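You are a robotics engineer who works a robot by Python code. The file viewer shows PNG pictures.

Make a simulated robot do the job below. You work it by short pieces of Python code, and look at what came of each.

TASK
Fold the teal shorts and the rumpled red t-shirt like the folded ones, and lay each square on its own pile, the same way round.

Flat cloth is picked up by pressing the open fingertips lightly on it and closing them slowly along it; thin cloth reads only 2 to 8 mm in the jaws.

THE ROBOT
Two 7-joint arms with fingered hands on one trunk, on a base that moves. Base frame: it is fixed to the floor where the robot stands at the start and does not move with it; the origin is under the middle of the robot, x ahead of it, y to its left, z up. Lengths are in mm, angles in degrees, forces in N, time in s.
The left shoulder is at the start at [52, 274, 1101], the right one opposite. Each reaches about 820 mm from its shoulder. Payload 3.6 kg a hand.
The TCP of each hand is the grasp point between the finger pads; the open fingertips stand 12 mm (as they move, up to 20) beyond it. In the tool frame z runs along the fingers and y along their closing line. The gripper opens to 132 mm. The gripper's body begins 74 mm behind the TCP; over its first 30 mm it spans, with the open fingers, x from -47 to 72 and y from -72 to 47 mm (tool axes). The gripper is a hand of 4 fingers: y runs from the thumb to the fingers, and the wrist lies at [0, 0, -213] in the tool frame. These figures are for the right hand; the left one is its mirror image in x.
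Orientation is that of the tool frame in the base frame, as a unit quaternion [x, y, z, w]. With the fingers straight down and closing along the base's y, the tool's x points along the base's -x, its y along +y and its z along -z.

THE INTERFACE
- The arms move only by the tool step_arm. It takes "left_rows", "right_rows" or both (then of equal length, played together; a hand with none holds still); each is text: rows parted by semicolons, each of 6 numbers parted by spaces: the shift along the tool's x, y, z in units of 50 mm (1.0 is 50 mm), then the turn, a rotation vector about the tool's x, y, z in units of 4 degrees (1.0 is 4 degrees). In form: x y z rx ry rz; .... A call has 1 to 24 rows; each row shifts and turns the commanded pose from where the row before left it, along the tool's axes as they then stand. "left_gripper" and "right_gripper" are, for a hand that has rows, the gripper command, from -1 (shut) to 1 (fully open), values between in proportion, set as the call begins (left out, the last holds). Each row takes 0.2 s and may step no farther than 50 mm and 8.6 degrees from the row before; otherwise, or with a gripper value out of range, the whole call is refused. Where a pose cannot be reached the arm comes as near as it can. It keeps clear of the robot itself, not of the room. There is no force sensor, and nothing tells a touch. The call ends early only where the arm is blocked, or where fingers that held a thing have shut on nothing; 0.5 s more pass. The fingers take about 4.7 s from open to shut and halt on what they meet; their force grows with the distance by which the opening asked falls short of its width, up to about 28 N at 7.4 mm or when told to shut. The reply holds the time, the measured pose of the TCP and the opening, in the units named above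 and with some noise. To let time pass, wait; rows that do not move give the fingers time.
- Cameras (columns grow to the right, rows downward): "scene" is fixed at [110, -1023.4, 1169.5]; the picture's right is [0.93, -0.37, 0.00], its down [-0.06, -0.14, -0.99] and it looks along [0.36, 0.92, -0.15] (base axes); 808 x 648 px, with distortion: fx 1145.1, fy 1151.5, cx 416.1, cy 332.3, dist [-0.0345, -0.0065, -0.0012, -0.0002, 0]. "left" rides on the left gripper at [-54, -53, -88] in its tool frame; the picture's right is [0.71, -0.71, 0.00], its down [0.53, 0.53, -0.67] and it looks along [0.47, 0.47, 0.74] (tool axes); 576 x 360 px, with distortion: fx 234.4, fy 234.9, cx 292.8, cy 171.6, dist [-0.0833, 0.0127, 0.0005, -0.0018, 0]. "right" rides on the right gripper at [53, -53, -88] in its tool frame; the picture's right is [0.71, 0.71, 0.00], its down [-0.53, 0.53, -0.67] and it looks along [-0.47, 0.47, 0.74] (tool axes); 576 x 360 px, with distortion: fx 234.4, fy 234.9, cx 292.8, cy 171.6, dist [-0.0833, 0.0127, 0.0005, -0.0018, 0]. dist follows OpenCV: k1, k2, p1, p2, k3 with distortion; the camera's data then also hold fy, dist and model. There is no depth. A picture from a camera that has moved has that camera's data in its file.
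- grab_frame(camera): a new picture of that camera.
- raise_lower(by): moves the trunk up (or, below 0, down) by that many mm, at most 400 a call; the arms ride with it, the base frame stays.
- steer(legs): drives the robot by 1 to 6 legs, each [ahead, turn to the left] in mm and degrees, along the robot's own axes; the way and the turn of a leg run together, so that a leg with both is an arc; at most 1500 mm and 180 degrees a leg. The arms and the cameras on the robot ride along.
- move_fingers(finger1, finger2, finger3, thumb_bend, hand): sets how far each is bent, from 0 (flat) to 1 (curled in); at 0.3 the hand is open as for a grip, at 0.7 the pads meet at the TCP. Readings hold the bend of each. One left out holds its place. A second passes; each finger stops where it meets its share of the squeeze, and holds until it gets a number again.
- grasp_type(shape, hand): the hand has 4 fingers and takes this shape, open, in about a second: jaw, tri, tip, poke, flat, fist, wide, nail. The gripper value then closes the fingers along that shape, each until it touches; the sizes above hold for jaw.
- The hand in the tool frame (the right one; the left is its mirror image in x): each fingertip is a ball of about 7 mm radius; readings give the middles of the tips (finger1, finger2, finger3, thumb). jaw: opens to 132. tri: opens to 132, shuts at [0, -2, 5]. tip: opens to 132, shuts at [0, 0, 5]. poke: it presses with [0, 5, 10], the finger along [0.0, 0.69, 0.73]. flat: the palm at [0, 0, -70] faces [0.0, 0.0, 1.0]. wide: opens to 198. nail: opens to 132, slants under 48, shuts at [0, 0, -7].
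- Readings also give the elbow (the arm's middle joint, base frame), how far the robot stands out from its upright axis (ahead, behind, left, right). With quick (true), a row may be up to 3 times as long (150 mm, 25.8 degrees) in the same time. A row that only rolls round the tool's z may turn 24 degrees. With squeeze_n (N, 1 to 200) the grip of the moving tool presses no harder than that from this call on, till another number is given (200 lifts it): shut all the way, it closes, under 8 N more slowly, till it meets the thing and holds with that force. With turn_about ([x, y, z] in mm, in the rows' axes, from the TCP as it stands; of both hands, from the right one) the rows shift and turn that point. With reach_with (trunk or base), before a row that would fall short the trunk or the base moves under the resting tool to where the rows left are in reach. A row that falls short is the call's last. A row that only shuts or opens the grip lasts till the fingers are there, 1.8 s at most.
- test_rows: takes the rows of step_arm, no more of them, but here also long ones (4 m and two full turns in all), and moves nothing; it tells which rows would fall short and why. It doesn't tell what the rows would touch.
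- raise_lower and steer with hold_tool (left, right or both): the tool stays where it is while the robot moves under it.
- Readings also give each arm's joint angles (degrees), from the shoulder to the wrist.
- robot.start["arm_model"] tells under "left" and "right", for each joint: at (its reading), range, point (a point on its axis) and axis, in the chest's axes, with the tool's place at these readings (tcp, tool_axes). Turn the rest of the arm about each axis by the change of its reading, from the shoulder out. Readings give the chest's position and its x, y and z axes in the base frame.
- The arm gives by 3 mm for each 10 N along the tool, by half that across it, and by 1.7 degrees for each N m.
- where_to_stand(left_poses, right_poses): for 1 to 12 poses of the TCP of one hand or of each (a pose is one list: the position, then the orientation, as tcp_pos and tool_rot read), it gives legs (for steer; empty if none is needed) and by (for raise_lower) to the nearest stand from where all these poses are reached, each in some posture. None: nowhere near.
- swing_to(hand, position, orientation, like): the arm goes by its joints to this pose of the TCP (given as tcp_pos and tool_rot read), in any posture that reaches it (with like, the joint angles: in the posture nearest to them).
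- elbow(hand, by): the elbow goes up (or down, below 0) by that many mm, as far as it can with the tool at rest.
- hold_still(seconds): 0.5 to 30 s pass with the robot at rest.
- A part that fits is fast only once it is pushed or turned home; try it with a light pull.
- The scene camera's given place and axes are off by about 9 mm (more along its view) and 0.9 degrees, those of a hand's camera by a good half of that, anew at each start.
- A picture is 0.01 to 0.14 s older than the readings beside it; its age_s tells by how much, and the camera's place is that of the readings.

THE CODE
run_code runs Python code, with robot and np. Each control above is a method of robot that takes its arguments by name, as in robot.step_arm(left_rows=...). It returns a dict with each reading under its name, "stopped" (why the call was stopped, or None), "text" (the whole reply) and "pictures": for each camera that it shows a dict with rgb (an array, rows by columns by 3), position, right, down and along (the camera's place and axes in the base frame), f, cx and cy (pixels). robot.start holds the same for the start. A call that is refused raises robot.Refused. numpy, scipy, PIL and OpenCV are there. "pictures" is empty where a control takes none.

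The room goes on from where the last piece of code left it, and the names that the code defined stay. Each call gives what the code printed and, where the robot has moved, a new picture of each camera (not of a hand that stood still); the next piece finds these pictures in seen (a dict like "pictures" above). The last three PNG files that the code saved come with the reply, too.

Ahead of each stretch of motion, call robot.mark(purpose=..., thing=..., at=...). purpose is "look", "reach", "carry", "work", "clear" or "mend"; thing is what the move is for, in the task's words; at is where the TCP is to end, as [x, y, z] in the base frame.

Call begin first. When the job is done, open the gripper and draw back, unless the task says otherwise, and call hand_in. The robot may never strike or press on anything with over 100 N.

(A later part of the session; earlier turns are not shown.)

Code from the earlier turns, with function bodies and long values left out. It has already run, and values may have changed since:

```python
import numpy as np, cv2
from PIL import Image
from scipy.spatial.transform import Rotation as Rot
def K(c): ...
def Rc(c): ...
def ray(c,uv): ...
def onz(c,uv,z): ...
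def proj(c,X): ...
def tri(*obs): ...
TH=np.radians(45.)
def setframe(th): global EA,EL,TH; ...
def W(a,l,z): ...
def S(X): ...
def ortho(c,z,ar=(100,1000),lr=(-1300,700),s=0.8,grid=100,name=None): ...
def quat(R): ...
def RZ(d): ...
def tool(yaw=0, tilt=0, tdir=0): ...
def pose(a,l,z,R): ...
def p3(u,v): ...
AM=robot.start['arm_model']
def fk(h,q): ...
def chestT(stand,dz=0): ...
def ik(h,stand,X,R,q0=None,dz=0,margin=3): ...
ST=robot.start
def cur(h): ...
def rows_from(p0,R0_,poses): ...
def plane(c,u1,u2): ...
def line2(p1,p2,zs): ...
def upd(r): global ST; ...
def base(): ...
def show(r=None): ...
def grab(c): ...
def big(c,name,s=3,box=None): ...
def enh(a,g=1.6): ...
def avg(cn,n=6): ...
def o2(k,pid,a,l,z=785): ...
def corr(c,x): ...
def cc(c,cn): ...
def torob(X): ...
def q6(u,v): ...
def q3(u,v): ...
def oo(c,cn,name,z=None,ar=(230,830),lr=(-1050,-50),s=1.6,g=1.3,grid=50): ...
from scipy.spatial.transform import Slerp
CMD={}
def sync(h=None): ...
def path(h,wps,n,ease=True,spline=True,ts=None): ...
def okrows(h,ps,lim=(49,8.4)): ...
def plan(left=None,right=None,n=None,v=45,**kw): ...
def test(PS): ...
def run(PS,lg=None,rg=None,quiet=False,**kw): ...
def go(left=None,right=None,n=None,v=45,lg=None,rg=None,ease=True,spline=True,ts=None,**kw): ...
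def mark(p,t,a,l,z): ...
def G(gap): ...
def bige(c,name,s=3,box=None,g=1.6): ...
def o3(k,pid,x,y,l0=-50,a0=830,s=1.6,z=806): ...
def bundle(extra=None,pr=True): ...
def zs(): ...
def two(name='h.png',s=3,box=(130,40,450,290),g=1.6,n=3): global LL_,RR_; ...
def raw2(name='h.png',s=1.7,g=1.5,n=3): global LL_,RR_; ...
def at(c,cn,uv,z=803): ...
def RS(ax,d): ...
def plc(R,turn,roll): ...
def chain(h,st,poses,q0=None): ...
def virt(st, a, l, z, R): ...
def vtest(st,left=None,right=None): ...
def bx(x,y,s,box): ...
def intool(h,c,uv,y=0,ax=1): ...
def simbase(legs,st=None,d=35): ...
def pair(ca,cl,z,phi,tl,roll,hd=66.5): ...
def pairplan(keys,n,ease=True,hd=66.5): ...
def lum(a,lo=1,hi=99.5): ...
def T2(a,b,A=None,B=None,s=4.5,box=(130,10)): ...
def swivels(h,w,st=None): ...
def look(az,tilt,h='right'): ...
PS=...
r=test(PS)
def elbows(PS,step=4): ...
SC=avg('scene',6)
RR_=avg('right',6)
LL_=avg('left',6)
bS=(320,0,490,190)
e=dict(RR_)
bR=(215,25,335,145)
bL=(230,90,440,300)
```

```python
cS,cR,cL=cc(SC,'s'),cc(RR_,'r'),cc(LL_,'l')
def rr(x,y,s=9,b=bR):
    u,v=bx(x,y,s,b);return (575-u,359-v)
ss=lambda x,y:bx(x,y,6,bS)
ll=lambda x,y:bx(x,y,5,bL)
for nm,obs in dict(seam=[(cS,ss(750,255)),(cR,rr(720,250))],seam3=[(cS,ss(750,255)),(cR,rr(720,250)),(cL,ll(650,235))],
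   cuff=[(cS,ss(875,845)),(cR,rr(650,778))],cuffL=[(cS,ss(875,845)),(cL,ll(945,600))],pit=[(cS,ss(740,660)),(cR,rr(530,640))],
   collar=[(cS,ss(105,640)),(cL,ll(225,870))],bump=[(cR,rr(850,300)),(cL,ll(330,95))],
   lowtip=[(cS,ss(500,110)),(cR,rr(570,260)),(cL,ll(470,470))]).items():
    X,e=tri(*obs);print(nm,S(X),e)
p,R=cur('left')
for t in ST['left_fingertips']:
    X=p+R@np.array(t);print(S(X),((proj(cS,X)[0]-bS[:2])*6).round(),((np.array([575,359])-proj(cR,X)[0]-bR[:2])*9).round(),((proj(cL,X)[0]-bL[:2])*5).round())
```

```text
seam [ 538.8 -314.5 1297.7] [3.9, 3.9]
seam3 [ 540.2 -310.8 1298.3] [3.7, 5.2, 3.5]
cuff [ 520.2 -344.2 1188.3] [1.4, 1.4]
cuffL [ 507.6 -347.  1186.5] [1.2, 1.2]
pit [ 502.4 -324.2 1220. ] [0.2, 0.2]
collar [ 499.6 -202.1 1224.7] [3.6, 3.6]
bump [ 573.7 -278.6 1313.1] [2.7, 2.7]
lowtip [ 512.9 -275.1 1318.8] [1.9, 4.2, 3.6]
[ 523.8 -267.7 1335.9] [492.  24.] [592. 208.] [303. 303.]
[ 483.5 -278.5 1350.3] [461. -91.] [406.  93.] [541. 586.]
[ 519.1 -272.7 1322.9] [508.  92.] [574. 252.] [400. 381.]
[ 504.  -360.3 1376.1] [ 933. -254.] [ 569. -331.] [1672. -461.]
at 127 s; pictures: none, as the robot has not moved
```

```python
print(AM['left']['range'],AM['right']['range'])
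def chain(h,ws,st=None,q=None,show_=True):
    st=st or base();q=ST[h+'_joint angles'] if q is None else q;Rc_,tc=chestT(st)
    pR=CMD[h] if st==base() else None
    for w in ws:
        X=W(*w[:3]);R=w[3]
        if pR is not None:
            for u in (.25,.5,.75):
                Ru=Slerp([0,1],Rot.from_matrix(np.array([pR[1],R])))(u).as_matrix()
                q,e=ik(h,st,pR[0]*(1-u)+X*u,Ru,q)
        q,e=ik(h,st,X,R,q);pR=(X,R)
        if show_: print('  ',h[0],np.round(w[:3]),'err',round(e),q.round(),'elb',S(Rc_@fk(h,q)[2][3]+tc).round(),'wr',S(X-213*R[:,2]).round())
    return q
for yaw in (0,-90,90):
    print('right yaw',yaw)
    chain('right',[(535,-400,1300,tool(yaw,75,85)),(535,-302,1300,tool(yaw,75,85)),(500,-400,1450,tool(yaw,80,75)),(560,-506,1260,tool(yaw,60,75)),(640,-506,1200,tool(yaw,55,60)),(450,-506,950,tool(yaw,45,75)),(320,-506,830,tool(yaw,40,90))])
```

```text
[[-66.0, 170.0], [-23.0, 147.0], [-147.0, 147.0], [2.0, 144.0], [-164.0, 164.0], [-115.0, 115.0], [-172.0, 172.0]] [[-66.0, 170.0], [-23.0, 147.0], [-147.0, 147.0], [2.0, 144.0], [-164.0, 164.0], [-115.0, 115.0], [-172.0, 172.0]]
right yaw 0
   r [ 535 -400 1300] err 0 [115.  66. -73.  91. 161. -44. -46.] elb [ 345. -812. 1250.] wr [ 517. -605. 1355.]
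   r [ 535 -302 1300] err 0 [121.  53. -77.  85. 158. -36. -42.] elb [ 373. -743. 1270.] wr [ 517. -507. 1355.]
   r [ 500 -400 1450] err 0 [135.  65. -77.  80. 155. -45. -36.] elb [ 302. -788. 1317.] wr [ 446. -603. 1487.]
   r [ 560 -506 1260] err 0 [120.  76. -82.  90. 152. -58. -51.] elb [ 301. -850. 1258.] wr [ 512. -684. 1366.]
   r [ 640 -506 1200] err 0 [119.  70. -89.  87. 138. -49. -53.] elb [ 329. -827. 1255.] wr [ 553. -657. 1322.]
   r [ 450 -506  950] err 0 [ 111.   84. -110.  136.  111.  -22.  -32.] elb [ 286. -887. 1212.] wr [ 411. -651. 1101.]
   r [ 320 -506  830] err 26 [ 110.   66. -139.  141.  161.   -2.  -91.] elb [ 355. -832. 1204.] wr [ 320. -643.  993.]
right yaw -90
   r [ 535 -400 1300] err 0 [115.  66. -73.  91. 161. -44.  44.] elb [ 345. -812. 1250.] wr [ 517. -605. 1355.]
   r [ 535 -302 1300] err 0 [121.  53. -77.  85. 158. -36.  48.] elb [ 373. -743. 1270.] wr [ 517. -507. 1355.]
   r [ 500 -400 1450] err 0 [135.  65. -77.  80. 155. -45.  54.] elb [ 302. -788. 1317.] wr [ 446. -603. 1487.]
   r [ 560 -506 1260] err 0 [120.  76. -82.  90. 152. -58.  39.] elb [ 301. -850. 1258.] wr [ 512. -684. 1366.]
   r [ 640 -506 1200] err 0 [119.  70. -89.  87. 138. -49.  37.] elb [ 328. -827. 1255.] wr [ 553. -657. 1322.]
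   r [ 450 -506  950] err 0 [ 111.   84. -110.  136.  111.  -22.   58.] elb [ 286. -887. 1212.] wr [ 411. -651. 1101.]
   r [ 320 -506  830] err 26 [ 110.   66. -139.  141.  161.   -2.   -1.] elb [ 355. -832. 1204.] wr [ 320. -643.  993.]
right yaw 90
   r [ 535 -400 1300] err 0 [ 105.   63.  -57.   90.  146.  -48. -126.] elb [ 367. -810. 1216.] wr [ 517. -605. 1355.]
   r [ 535 -302 1300] err 0 [ 112.   50.  -63.   85.  141.  -40. -120.] elb [ 393. -741. 1238.] wr [ 517. -507. 1355.]
   r [ 500 -400 1450] err 0 [ 125.   62.  -60.   79.  140.  -50. -116.] elb [ 331. -784. 1293.] wr [ 446. -603. 1487.]
   r [ 560 -506 1260] err 0 [ 108.   74.  -63.   89.  141.  -62. -133.] elb [ 323. -852. 1226.] wr [ 512. -684. 1366.]
   r [ 640 -506 1200] err 0 [ 107.   69.  -70.   86.  125.  -55. -136.] elb [ 347. -833. 1220.] wr [ 553. -657. 1322.]
   r [ 450 -506  950] err 0 [  90.   85.  -85.  136.  104.  -32. -115.] elb [ 287. -904. 1166.] wr [ 411. -651. 1101.]
   r [ 320 -506  830] err 23 [   8.   20.   -6.  141.   73. -112. -124.] elb [ 170. -748.  782.] wr [ 320. -643.  993.]
at 127 s; pictures: none, as the robot has not moved
```

```python
Rg=tool(15,75,105);zt=np.array([np.sin(np.radians(75))*np.cos(np.radians(105)),np.sin(np.radians(75))*np.sin(np.radians(105)),-np.cos(np.radians(75))])
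print((RZ(-np.degrees(TH))@Rg).round(2))
g=np.array([535,-302,1297.]);pg=g-55*zt
PS=plan(right=[(555,-470,1270,tool(20,68,100)),(*pg,Rg)],v=40)
test(PS);elbows(PS)
```

```text
[[-1.  -0.1 -0.2]
 [-0.3  0.2  0.9]
 [ 0.   1.  -0.3]]
12 every row is in reach
right fingertips at the last pose, as now bent (base frame): [[594.0, 74.0, 1313.0], [615.0, 171.0, 1364.0], [685.0, 243.0, 1314.0], [641.0, 158.0, 1254.0]]
right 0 [104.  81. -73.  93. 155. -70. -81.] [ 299. -880. 1211.]
right 0 [107.  59. -63.  69. 161. -76. -62.] [ 377. -793. 1218.]
right 0 [110.  44. -60.  60. 161. -71. -52.] [ 409. -714. 1225.]
right 0 [110.  44. -60.  60. 161. -71. -52.] [ 409. -714. 1225.]
at 129 s; pictures: scene
```

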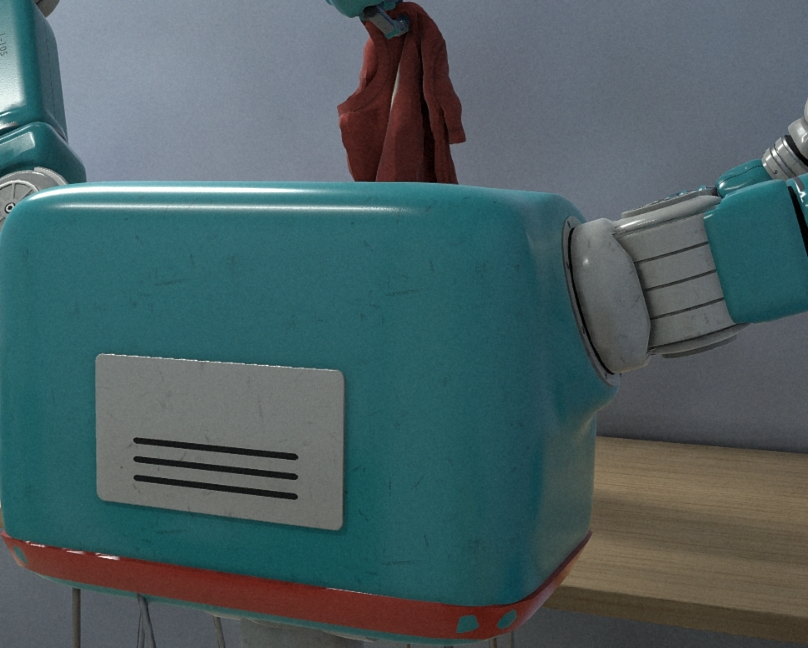

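```python
mark('reach','red t-shirt',*g)
upd(robot.move_fingers(finger1=0.5,finger3=0.5,finger2=0.0,thumb_bend=0.0,hand='right'))
run(PS)
SC=avg('scene',4);raw2()
bige(SC,'s.png',4,(300,0,560,200),1.5)
```

```text
t 133.5 stopped None base [  72.5 -365.7    0.8] chest [329.3, -186.6, 1074.2]
left [ 520.4 -269.3 1330.1] z [0.92, -0.17, -0.34] y [0.02, 0.92, -0.4] gap 88.1 bend [0.72, 1.0, 0.71, 0.17] q [152.5, 63.7, -92.3, 111.6, -97.8, 68.6, 13.2] elb [ 238.5   39.6 1363. ]
right [ 548.9 -353.  1311.5] z [-0.25, 0.93, -0.26] y [-0.07, 0.25, 0.97] gap 92.3 bend [0.5, 0.0, 0.5, 0.02] q [103.5, 36.9, -40.3, 58.6, 141.9, -76.6, -43.8] elb [ 423.3 -697.1 1192. ]
right cmd [ 548.7 -353.3 1311.2] tips [[39.8, 0.1, 4.6], [-0.2, 100.2, -12.8], [-40.0, 0.7, 4.4], [0.3, -98.1, -11.6]]
at 134 s; pictures: scene, right, h.png, s.png
```

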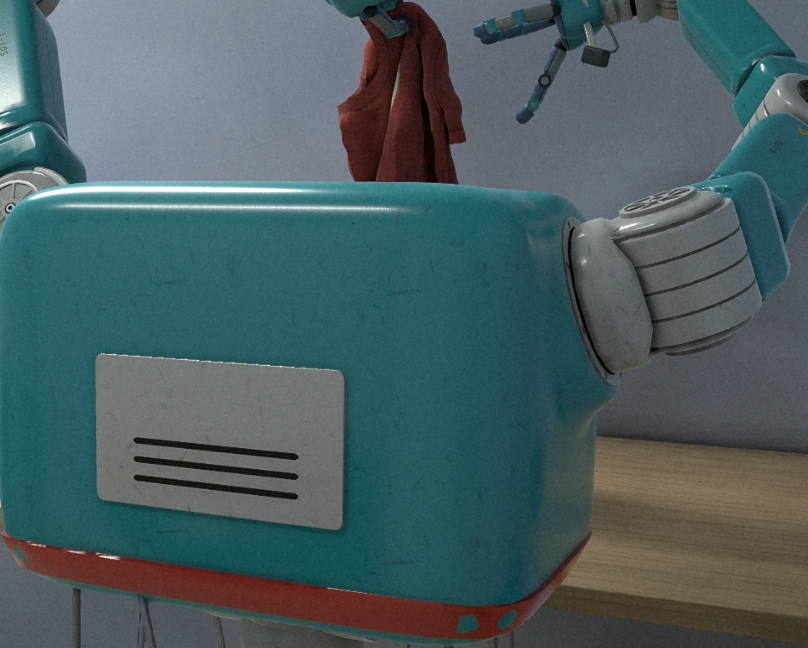

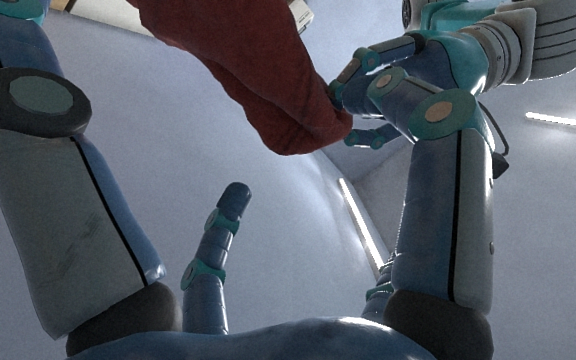

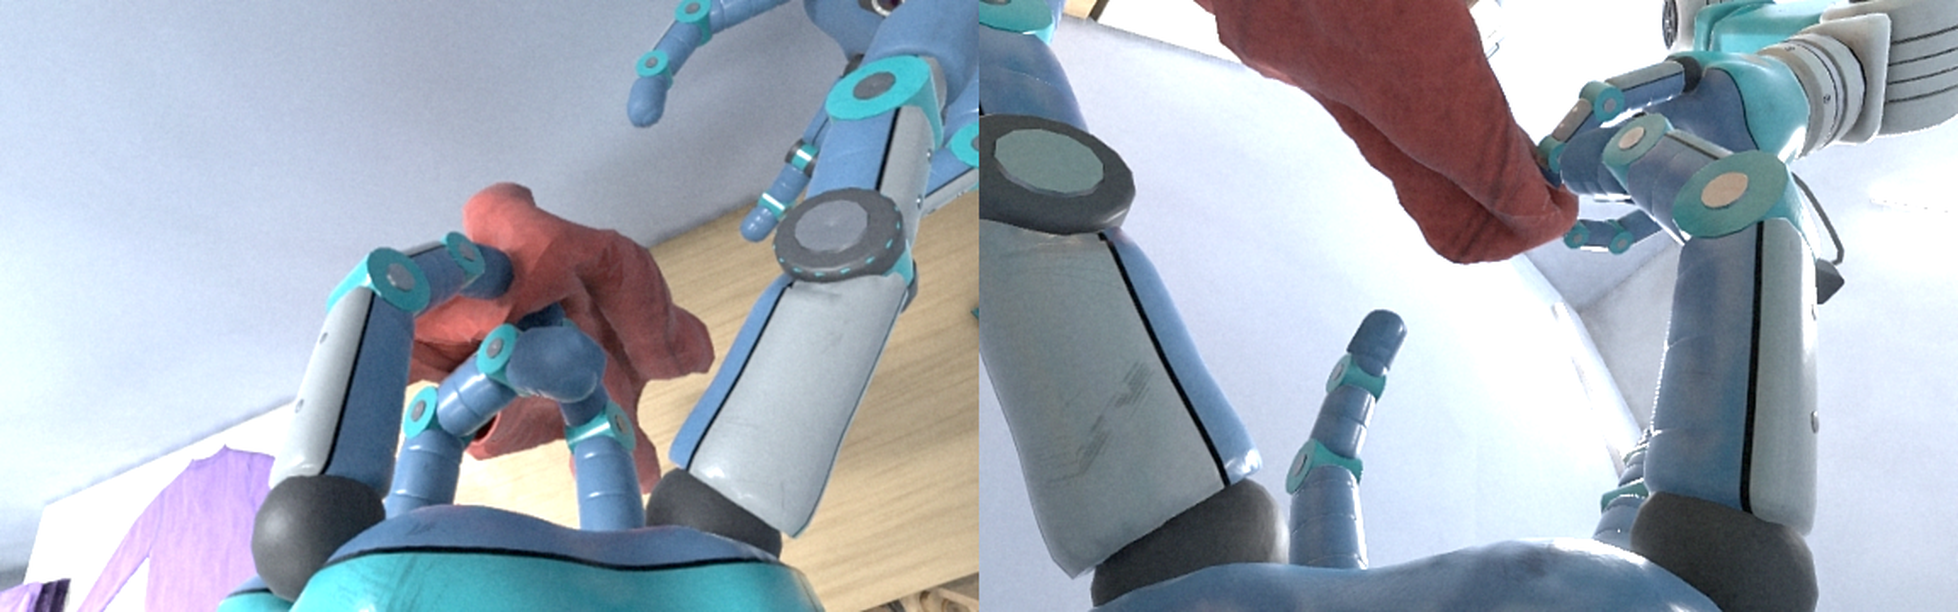

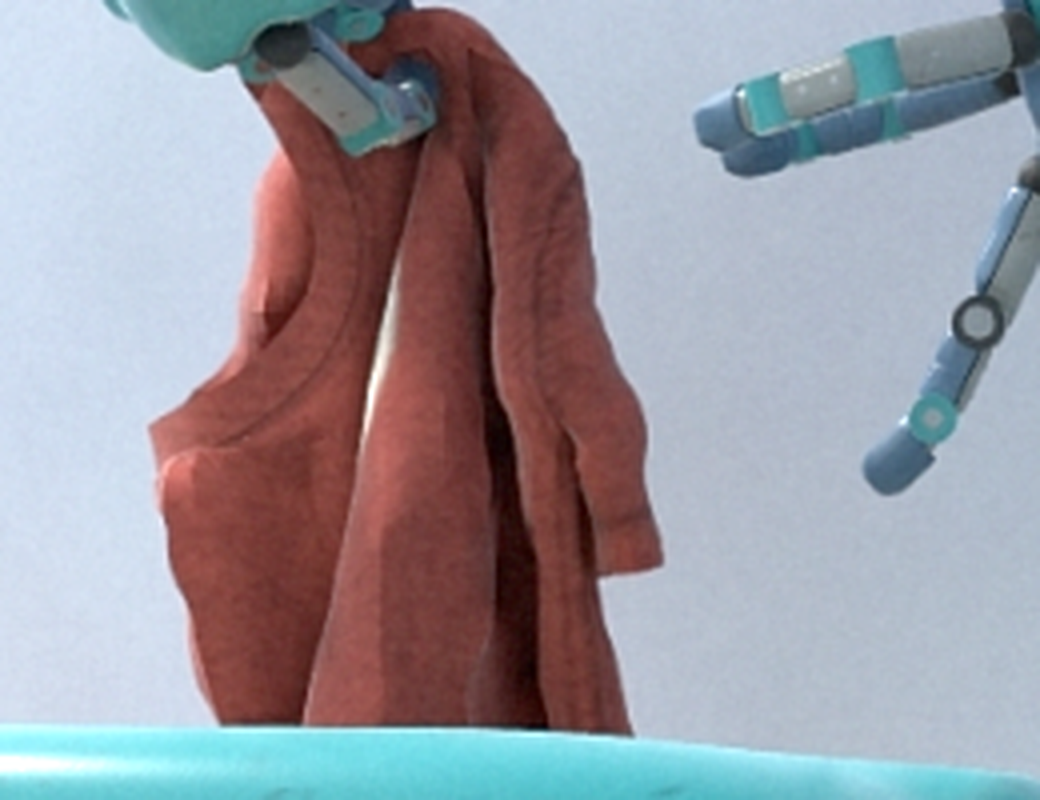

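```python
from PIL import ImageDraw
def ov(c,cn,pts,box,s,g=1.6):
    cq=cc(c,cn);im=Image.fromarray(enh(c['rgb'],g)[box[1]:box[3],box[0]:box[2]]);im=im.resize((int(im.width*s),int(im.height*s)),Image.LANCZOS);d=ImageDraw.Draw(im)
    for i,(X,col) in enumerate(pts):
        u=(proj(cq,X)[0]-box[:2]+.5)*s-.5;r=7*cq['f']/max(np.dot(X-cq['position'],cq['along']),1)*s
        d.ellipse([u[0]-r,u[1]-r,u[0]+r,u[1]+r],outline=col,width=2)
    return im
def hcat(ims,name):
    H=max(i.height for i in ims);o=Image.new('RGB',(sum(i.width for i in ims),H));x=0
    for i in ims:o.paste(i,(x,0));x+=i.width
    o.save(name)
p,R=cur('right');G_=W(*g)
pts=[(p+R@np.array(t),'cyan') for t in ST['right_fingertips']]+[(G_+Rg@np.array(t),'yellow') for t in ST['right_fingertips']]+[(G_+Rg@[0,0,5],'lime')]
hcat([ov(SC,'s',pts,(370,0,550,150),4.5),ov(RR_,'r',pts,(200,30,400,220),3.5,2.2),ov(LL_,'l',pts,(260,20,470,240),3)],'h.png')
```

```text
at 134 s; pictures: none, as the robot has not moved
```

View h.png

```text
The path h.png is not an absolute path, it should start with `/`. Maybe you meant /h.png?
```

```python
import os;print(os.getcwd())
hcat([ov(SC,'s',pts,(370,0,550,150),4.5),ov(RR_,'r',pts,(200,30,400,220),3.5,2.2),ov(LL_,'l',pts,(260,20,470,240),3)],'o.png')
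print(Image.open('o.png').size)
```

```text
/workdir/runs/start0
(2140, 675)
at 134 s; pictures: none, as the robot has not moved
```

```python
hcat([ov(SC,'s',pts,(370,0,550,150),4),ov(RR_,'r',pts,(200,30,400,220),3.1,2.2),ov(LL_,'l',pts,(260,20,470,240),2.7)],'o.png')
```

```text
at 134 s; pictures: o.png
```

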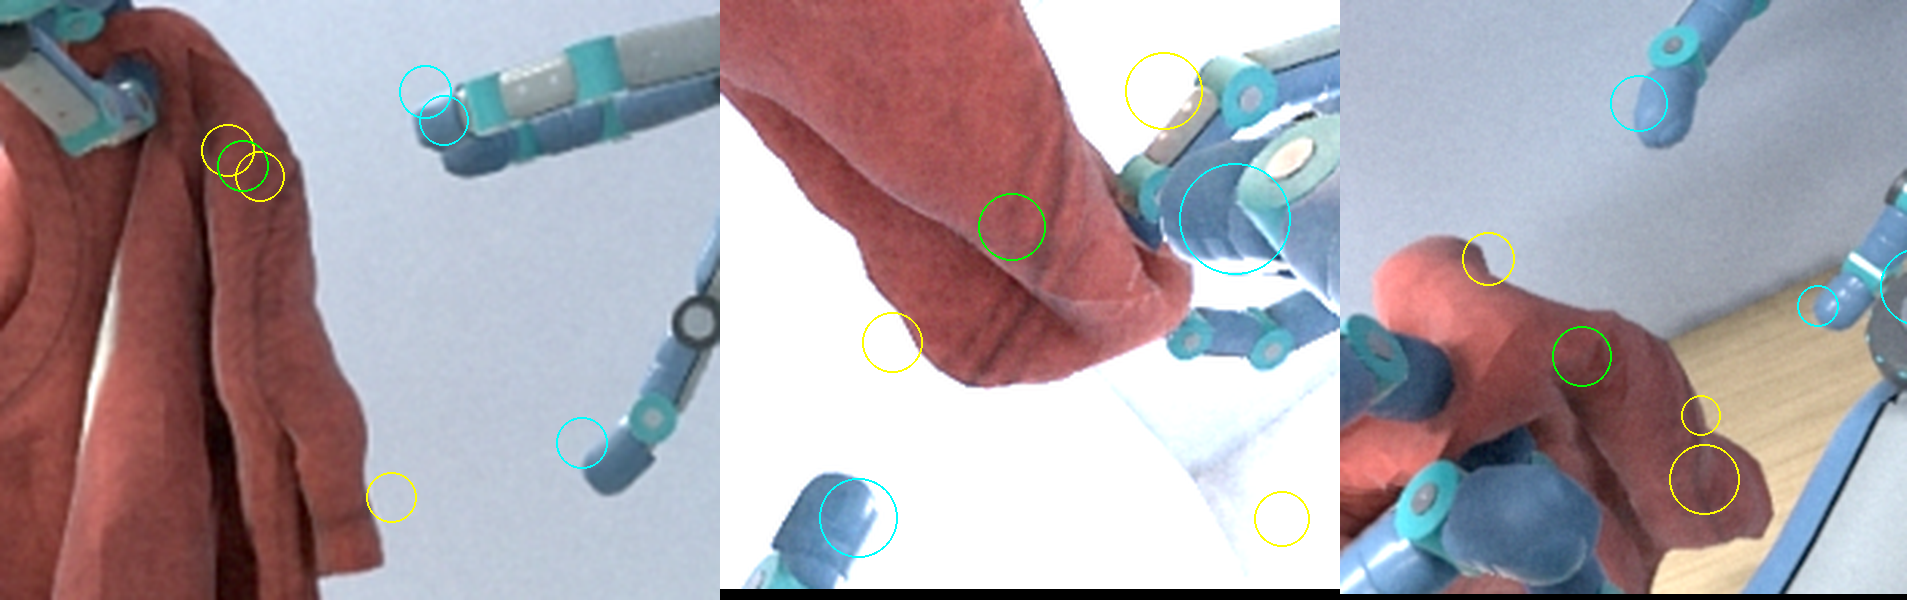

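```python
RR_=avg('right',12);LL_=avg('left',12)
def st_(c,name,box,s,rot=0):
    a=c['rgb'][box[1]:box[3],box[0]:box[2]].astype(float);m=(a[...,0]>1.35*a[...,1])&(a[...,0]>1.3*a[...,2])
    g_=a.mean(2);lo,hi=np.percentile(g_[m],[0.5,99.5]);g_=np.clip((g_-lo)/(hi-lo),0,1)
    o=np.where(m[...,None],np.stack([g_,g_*.9,g_*.85],-1)*255,np.clip(a*1.3,0,255)*[.5,.7,1])
    im=Image.fromarray(o.astype(np.uint8));im=im.resize((int(im.width*s),int(im.height*s)),Image.BICUBIC)
    if rot: im=im.rotate(rot,expand=True)
    im.save(name)
st_(RR_,'r.png',(120,0,370,170),6.5);st_(LL_,'l.png',(230,90,440,290),5.5)
SC=avg('scene',12);st_(SC,'s.png',(320,0,490,190),6)
```

```text
at 134 s; pictures: r.png, l.png, s.png
```

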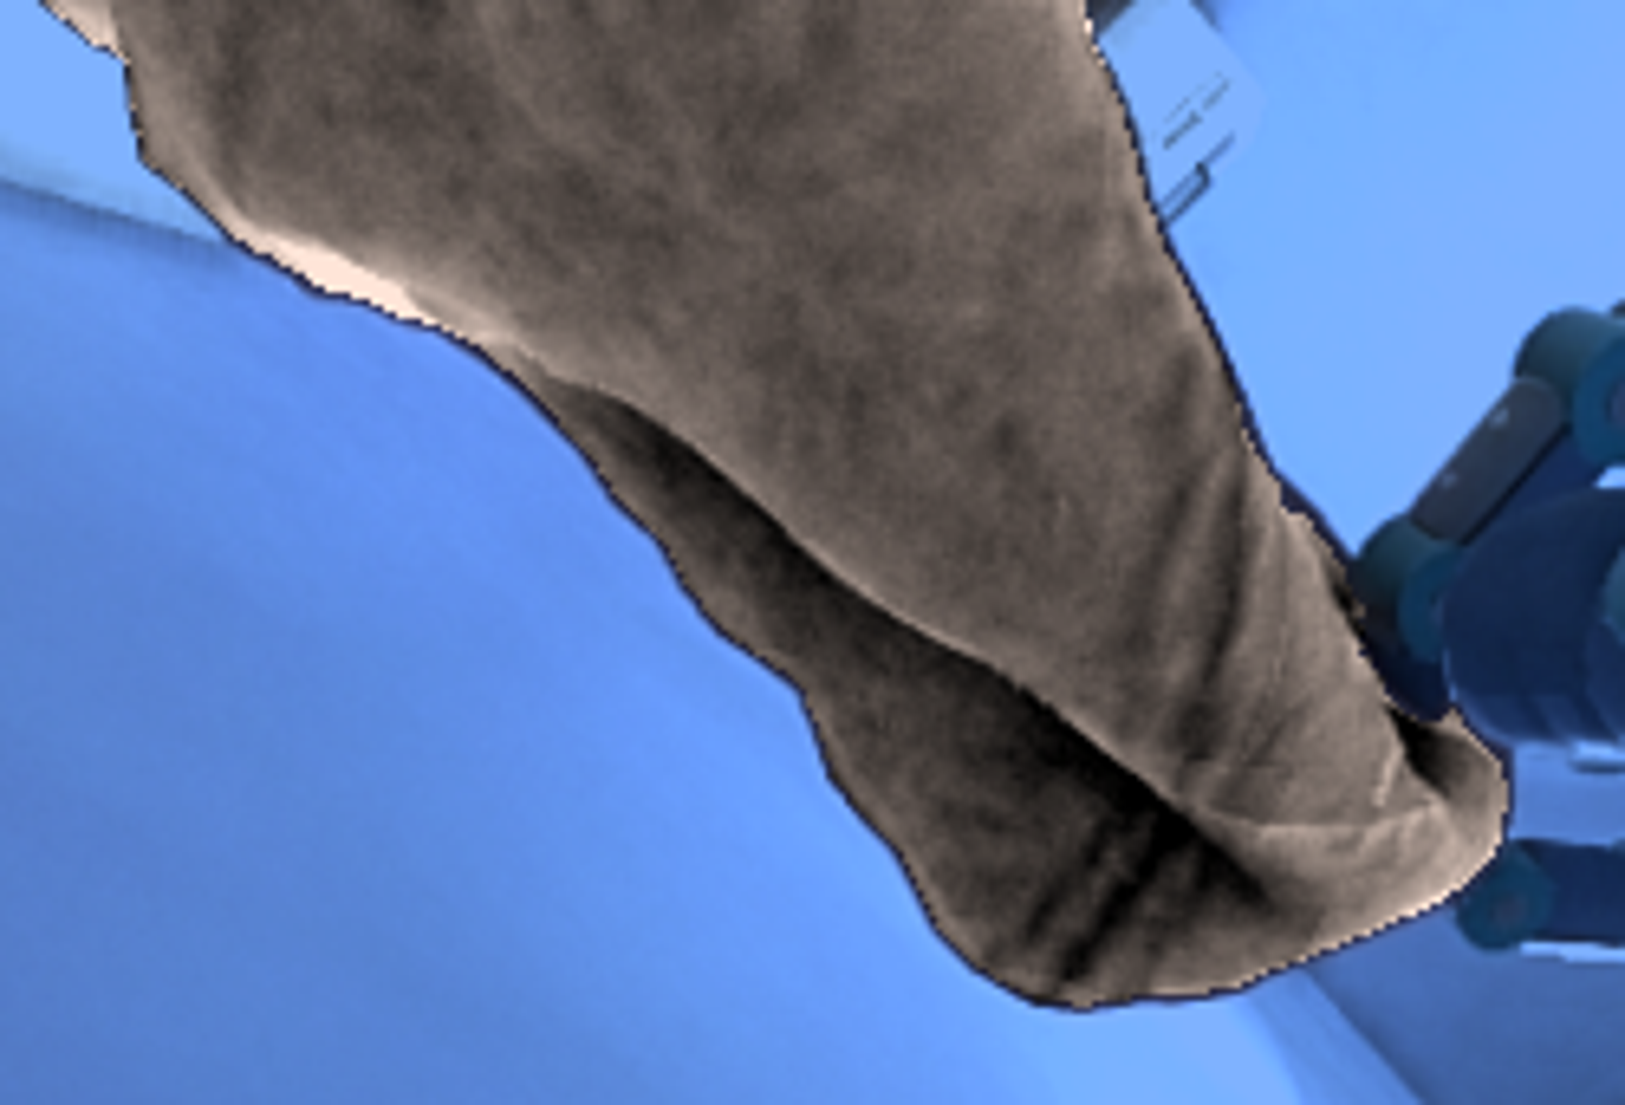

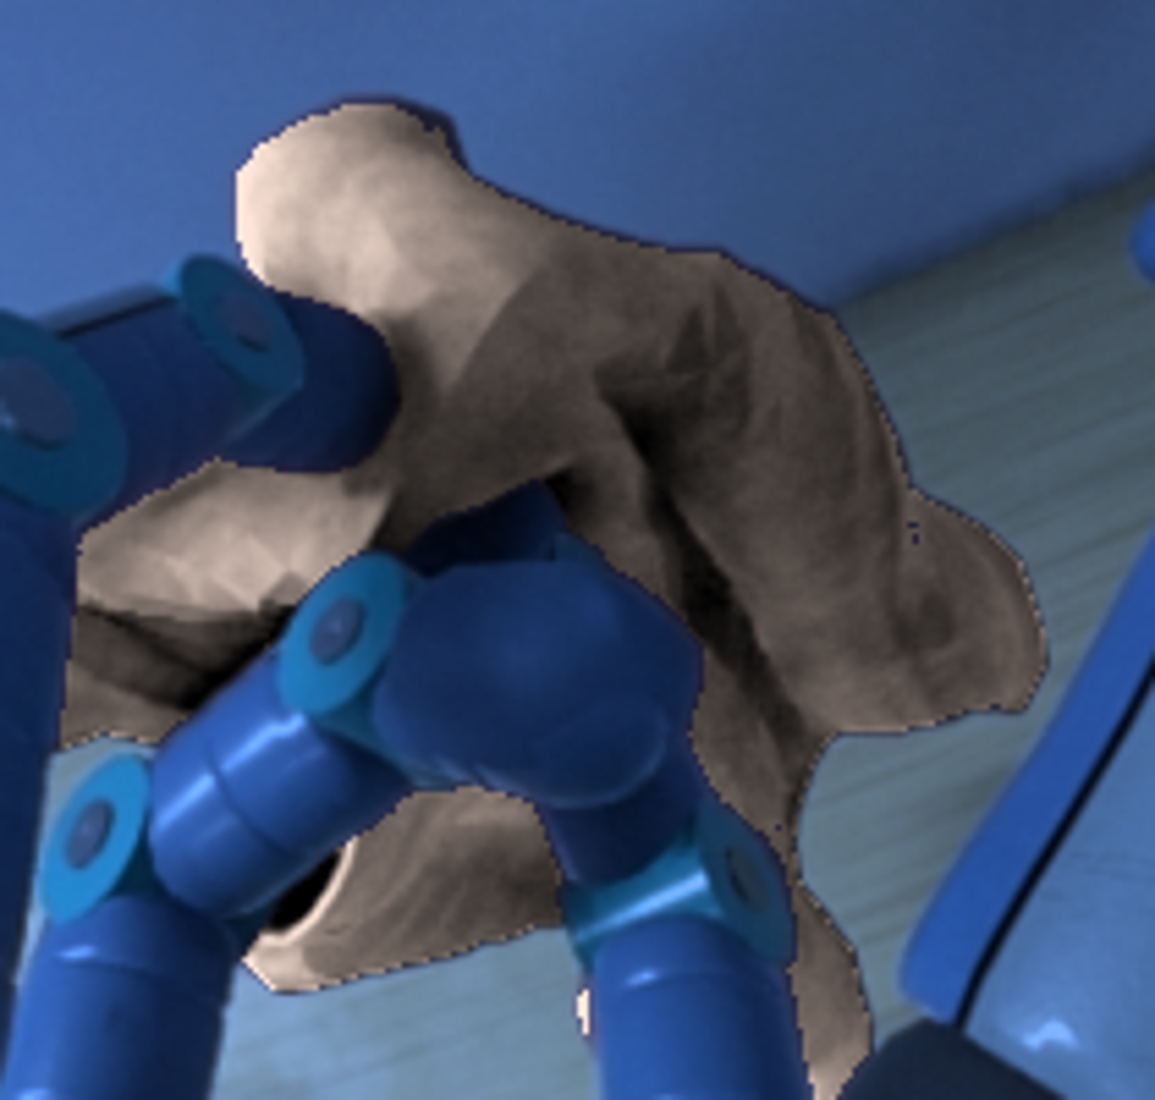

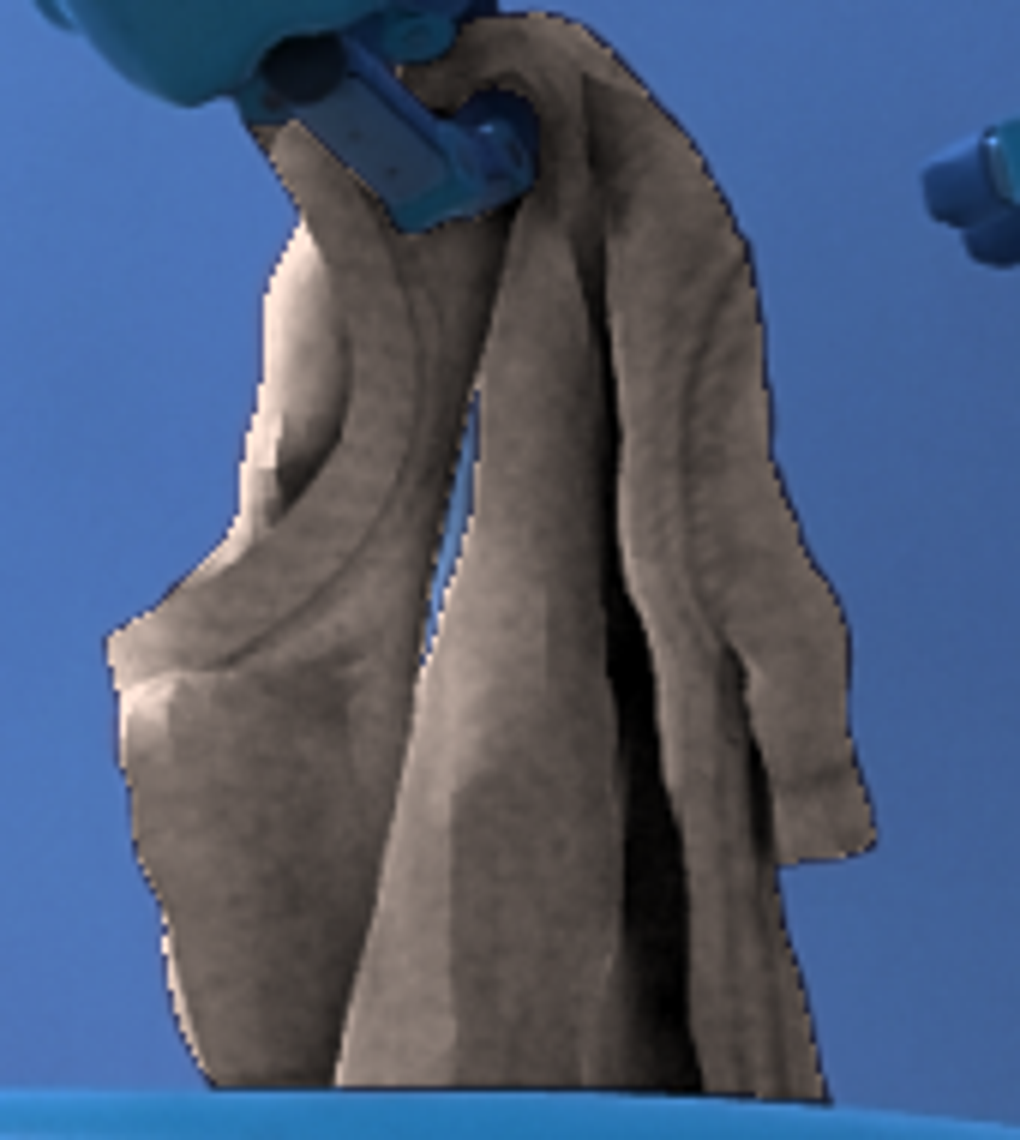

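```python
for az,P_ in ((-70,(535,-222,1330)),(-65,(525,-222,1330))):
    Rl=RZ(az)@tool(15,70,-10)
    PS=plan(left=[(*P_,Rl)],v=40,n=14);test(PS);elbows(PS)
```

```text
14 every row is in reach
left fingertips at the last pose, as now bent (base frame): [[530.0, 243.0, 1335.0], [489.0, 248.0, 1350.0], [524.0, 240.0, 1323.0], [476.0, 164.0, 1376.0]]
left 0 [146.  73. -89. 113. -92.  53.  -5.] [ 240.   91. 1329.]
left 0 [125.  80. -72. 105. -62.  44. -51.] [ 263.  131. 1272.]
left 0 [108.  74. -56.  89. -38.  58. -88.] [ 307.  126. 1232.]
left 0 [106.  71. -53.  83. -33.  65. -95.] [ 322.  117. 1225.]
14 every row is in reach
left fingertips at the last pose, as now bent (base frame): [[523.0, 236.0, 1335.0], [481.0, 237.0, 1350.0], [517.0, 232.0, 1323.0], [476.0, 153.0, 1376.0]]
left 0 [146.  73. -89. 113. -92.  55.  -3.] [ 239.   89. 1332.]
left 0 [129.  80. -76. 108. -66.  44. -45.] [ 253.  131. 1279.]
left 0 [112.  77. -60.  94. -40.  54. -82.] [ 289.  135. 1240.]
left 0 [109.  75. -57.  89. -35.  59. -90.] [ 302.  130. 1232.]
at 134 s; pictures: scene
```

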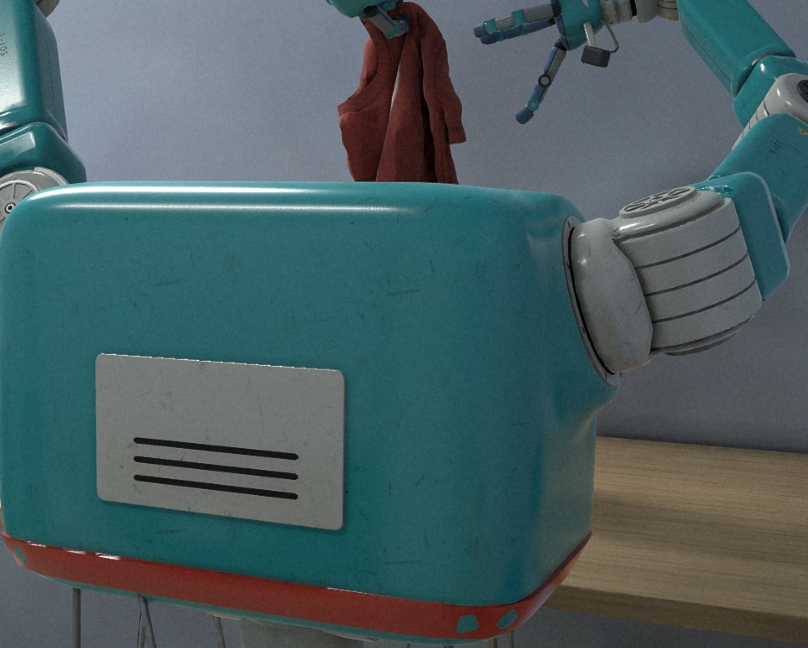

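```python
Rl=RZ(-70)@tool(15,70,-10)
mark('carry','red t-shirt',528,-250,1328)
go(left=[(528,-250,1328,Rl)],n=13)
import time;time.sleep(2.0)
SC=avg('scene',6);raw2()
bige(SC,'s.png',4,(300,0,560,200),1.5)
```

```text
t 137.1 stopped None base [  72.5 -365.7    0.8] chest [329.5, -186.7, 1073.9]
left [ 528.2 -248.9 1328.3] z [0.16, -0.93, -0.34] y [0.87, 0.3, -0.4] gap 88.1 bend [0.72, 1.0, 0.71, 0.17] q [110.6, 70.9, -59.9, 85.5, -30.2, 60.1, -95.8] elb [ 316.3  108.9 1239. ]
right [ 548.9 -353.2 1311. ] z [-0.25, 0.93, -0.26] y [-0.07, 0.25, 0.97] gap 92.3 bend [0.5, 0.0, 0.5, 0.02] q [103.5, 37.0, -40.3, 58.7, 141.9, -76.6, -43.8] elb [ 423.3 -697.1 1192. ]
left cmd [ 528. -250. 1328.] tips [[-6.6, -0.5, 1.2], [0.4, -16.9, -39.2], [8.1, 0.0, 2.2], [0.4, -101.8, -15.4]]
at 141 s; pictures: scene, left, h.png, s.png
```

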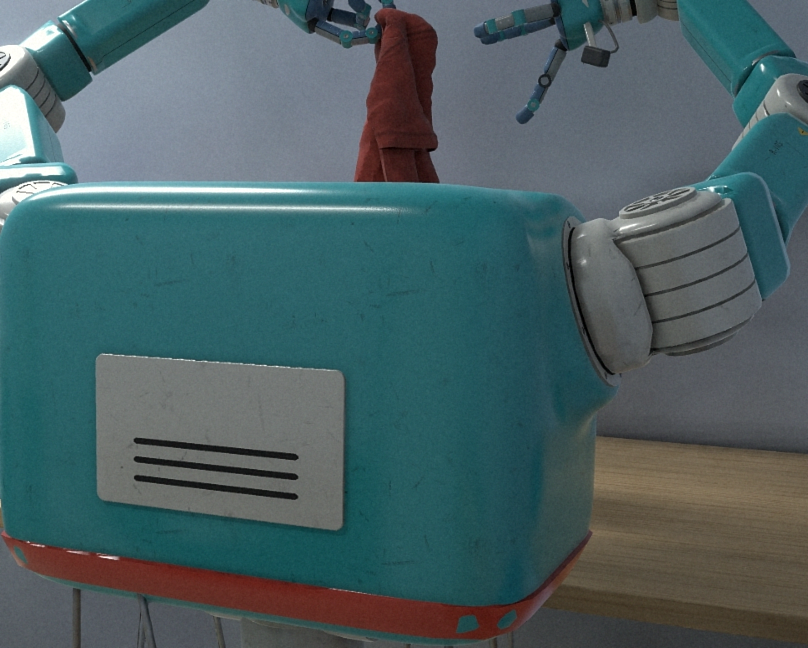

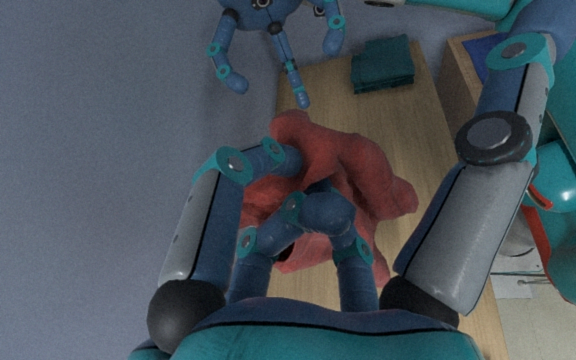

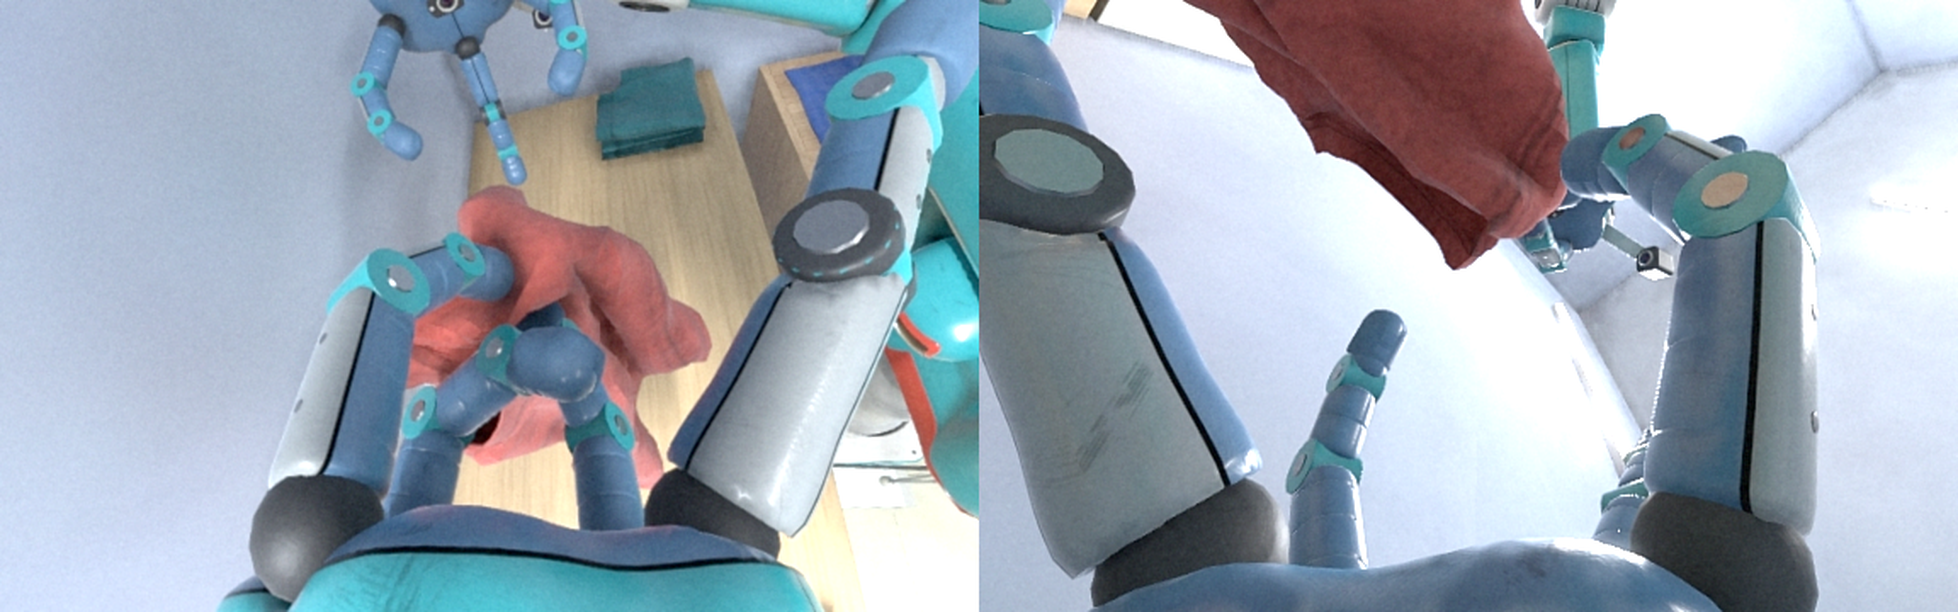

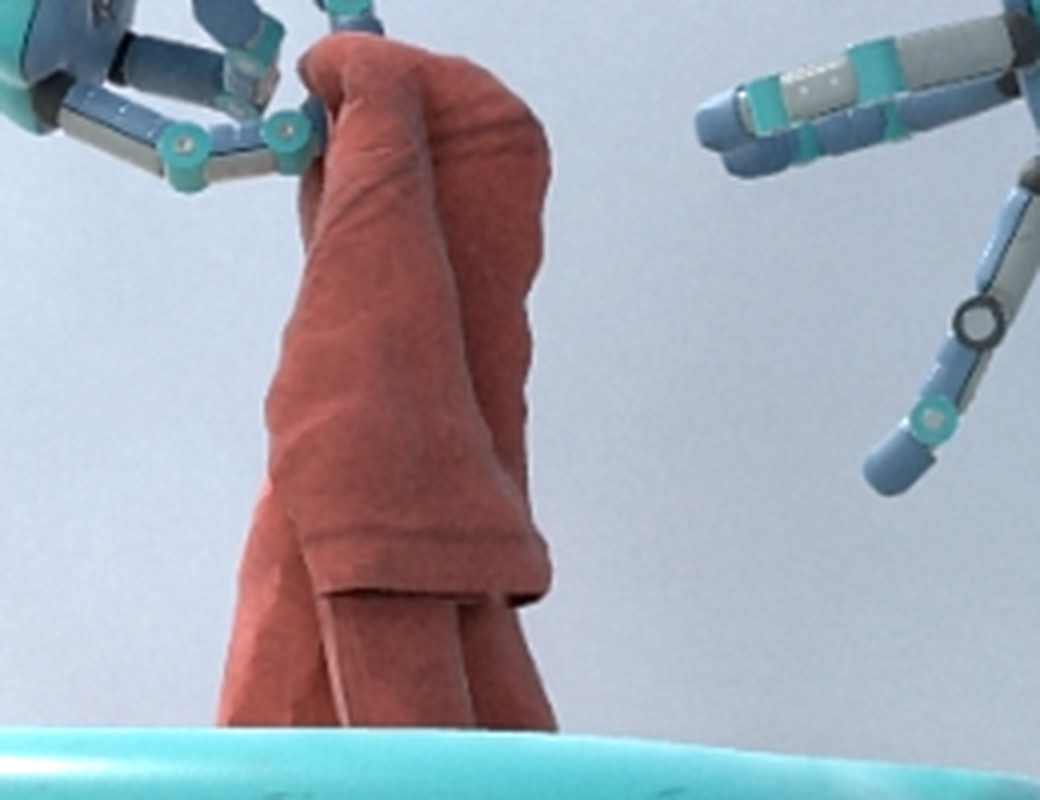

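```python
RR_=avg('right',10);LL_=avg('left',10);SC=avg('scene',10)
bR=(140,0,370,170);bL=(230,90,440,290);bS=(340,0,470,170)
st_(RR_,'r.png',bR,6.5);st_(LL_,'l.png',bL,5);st_(SC,'s.png',bS,6)
```

```text
at 143 s; pictures: r.png, l.png, s.png
```

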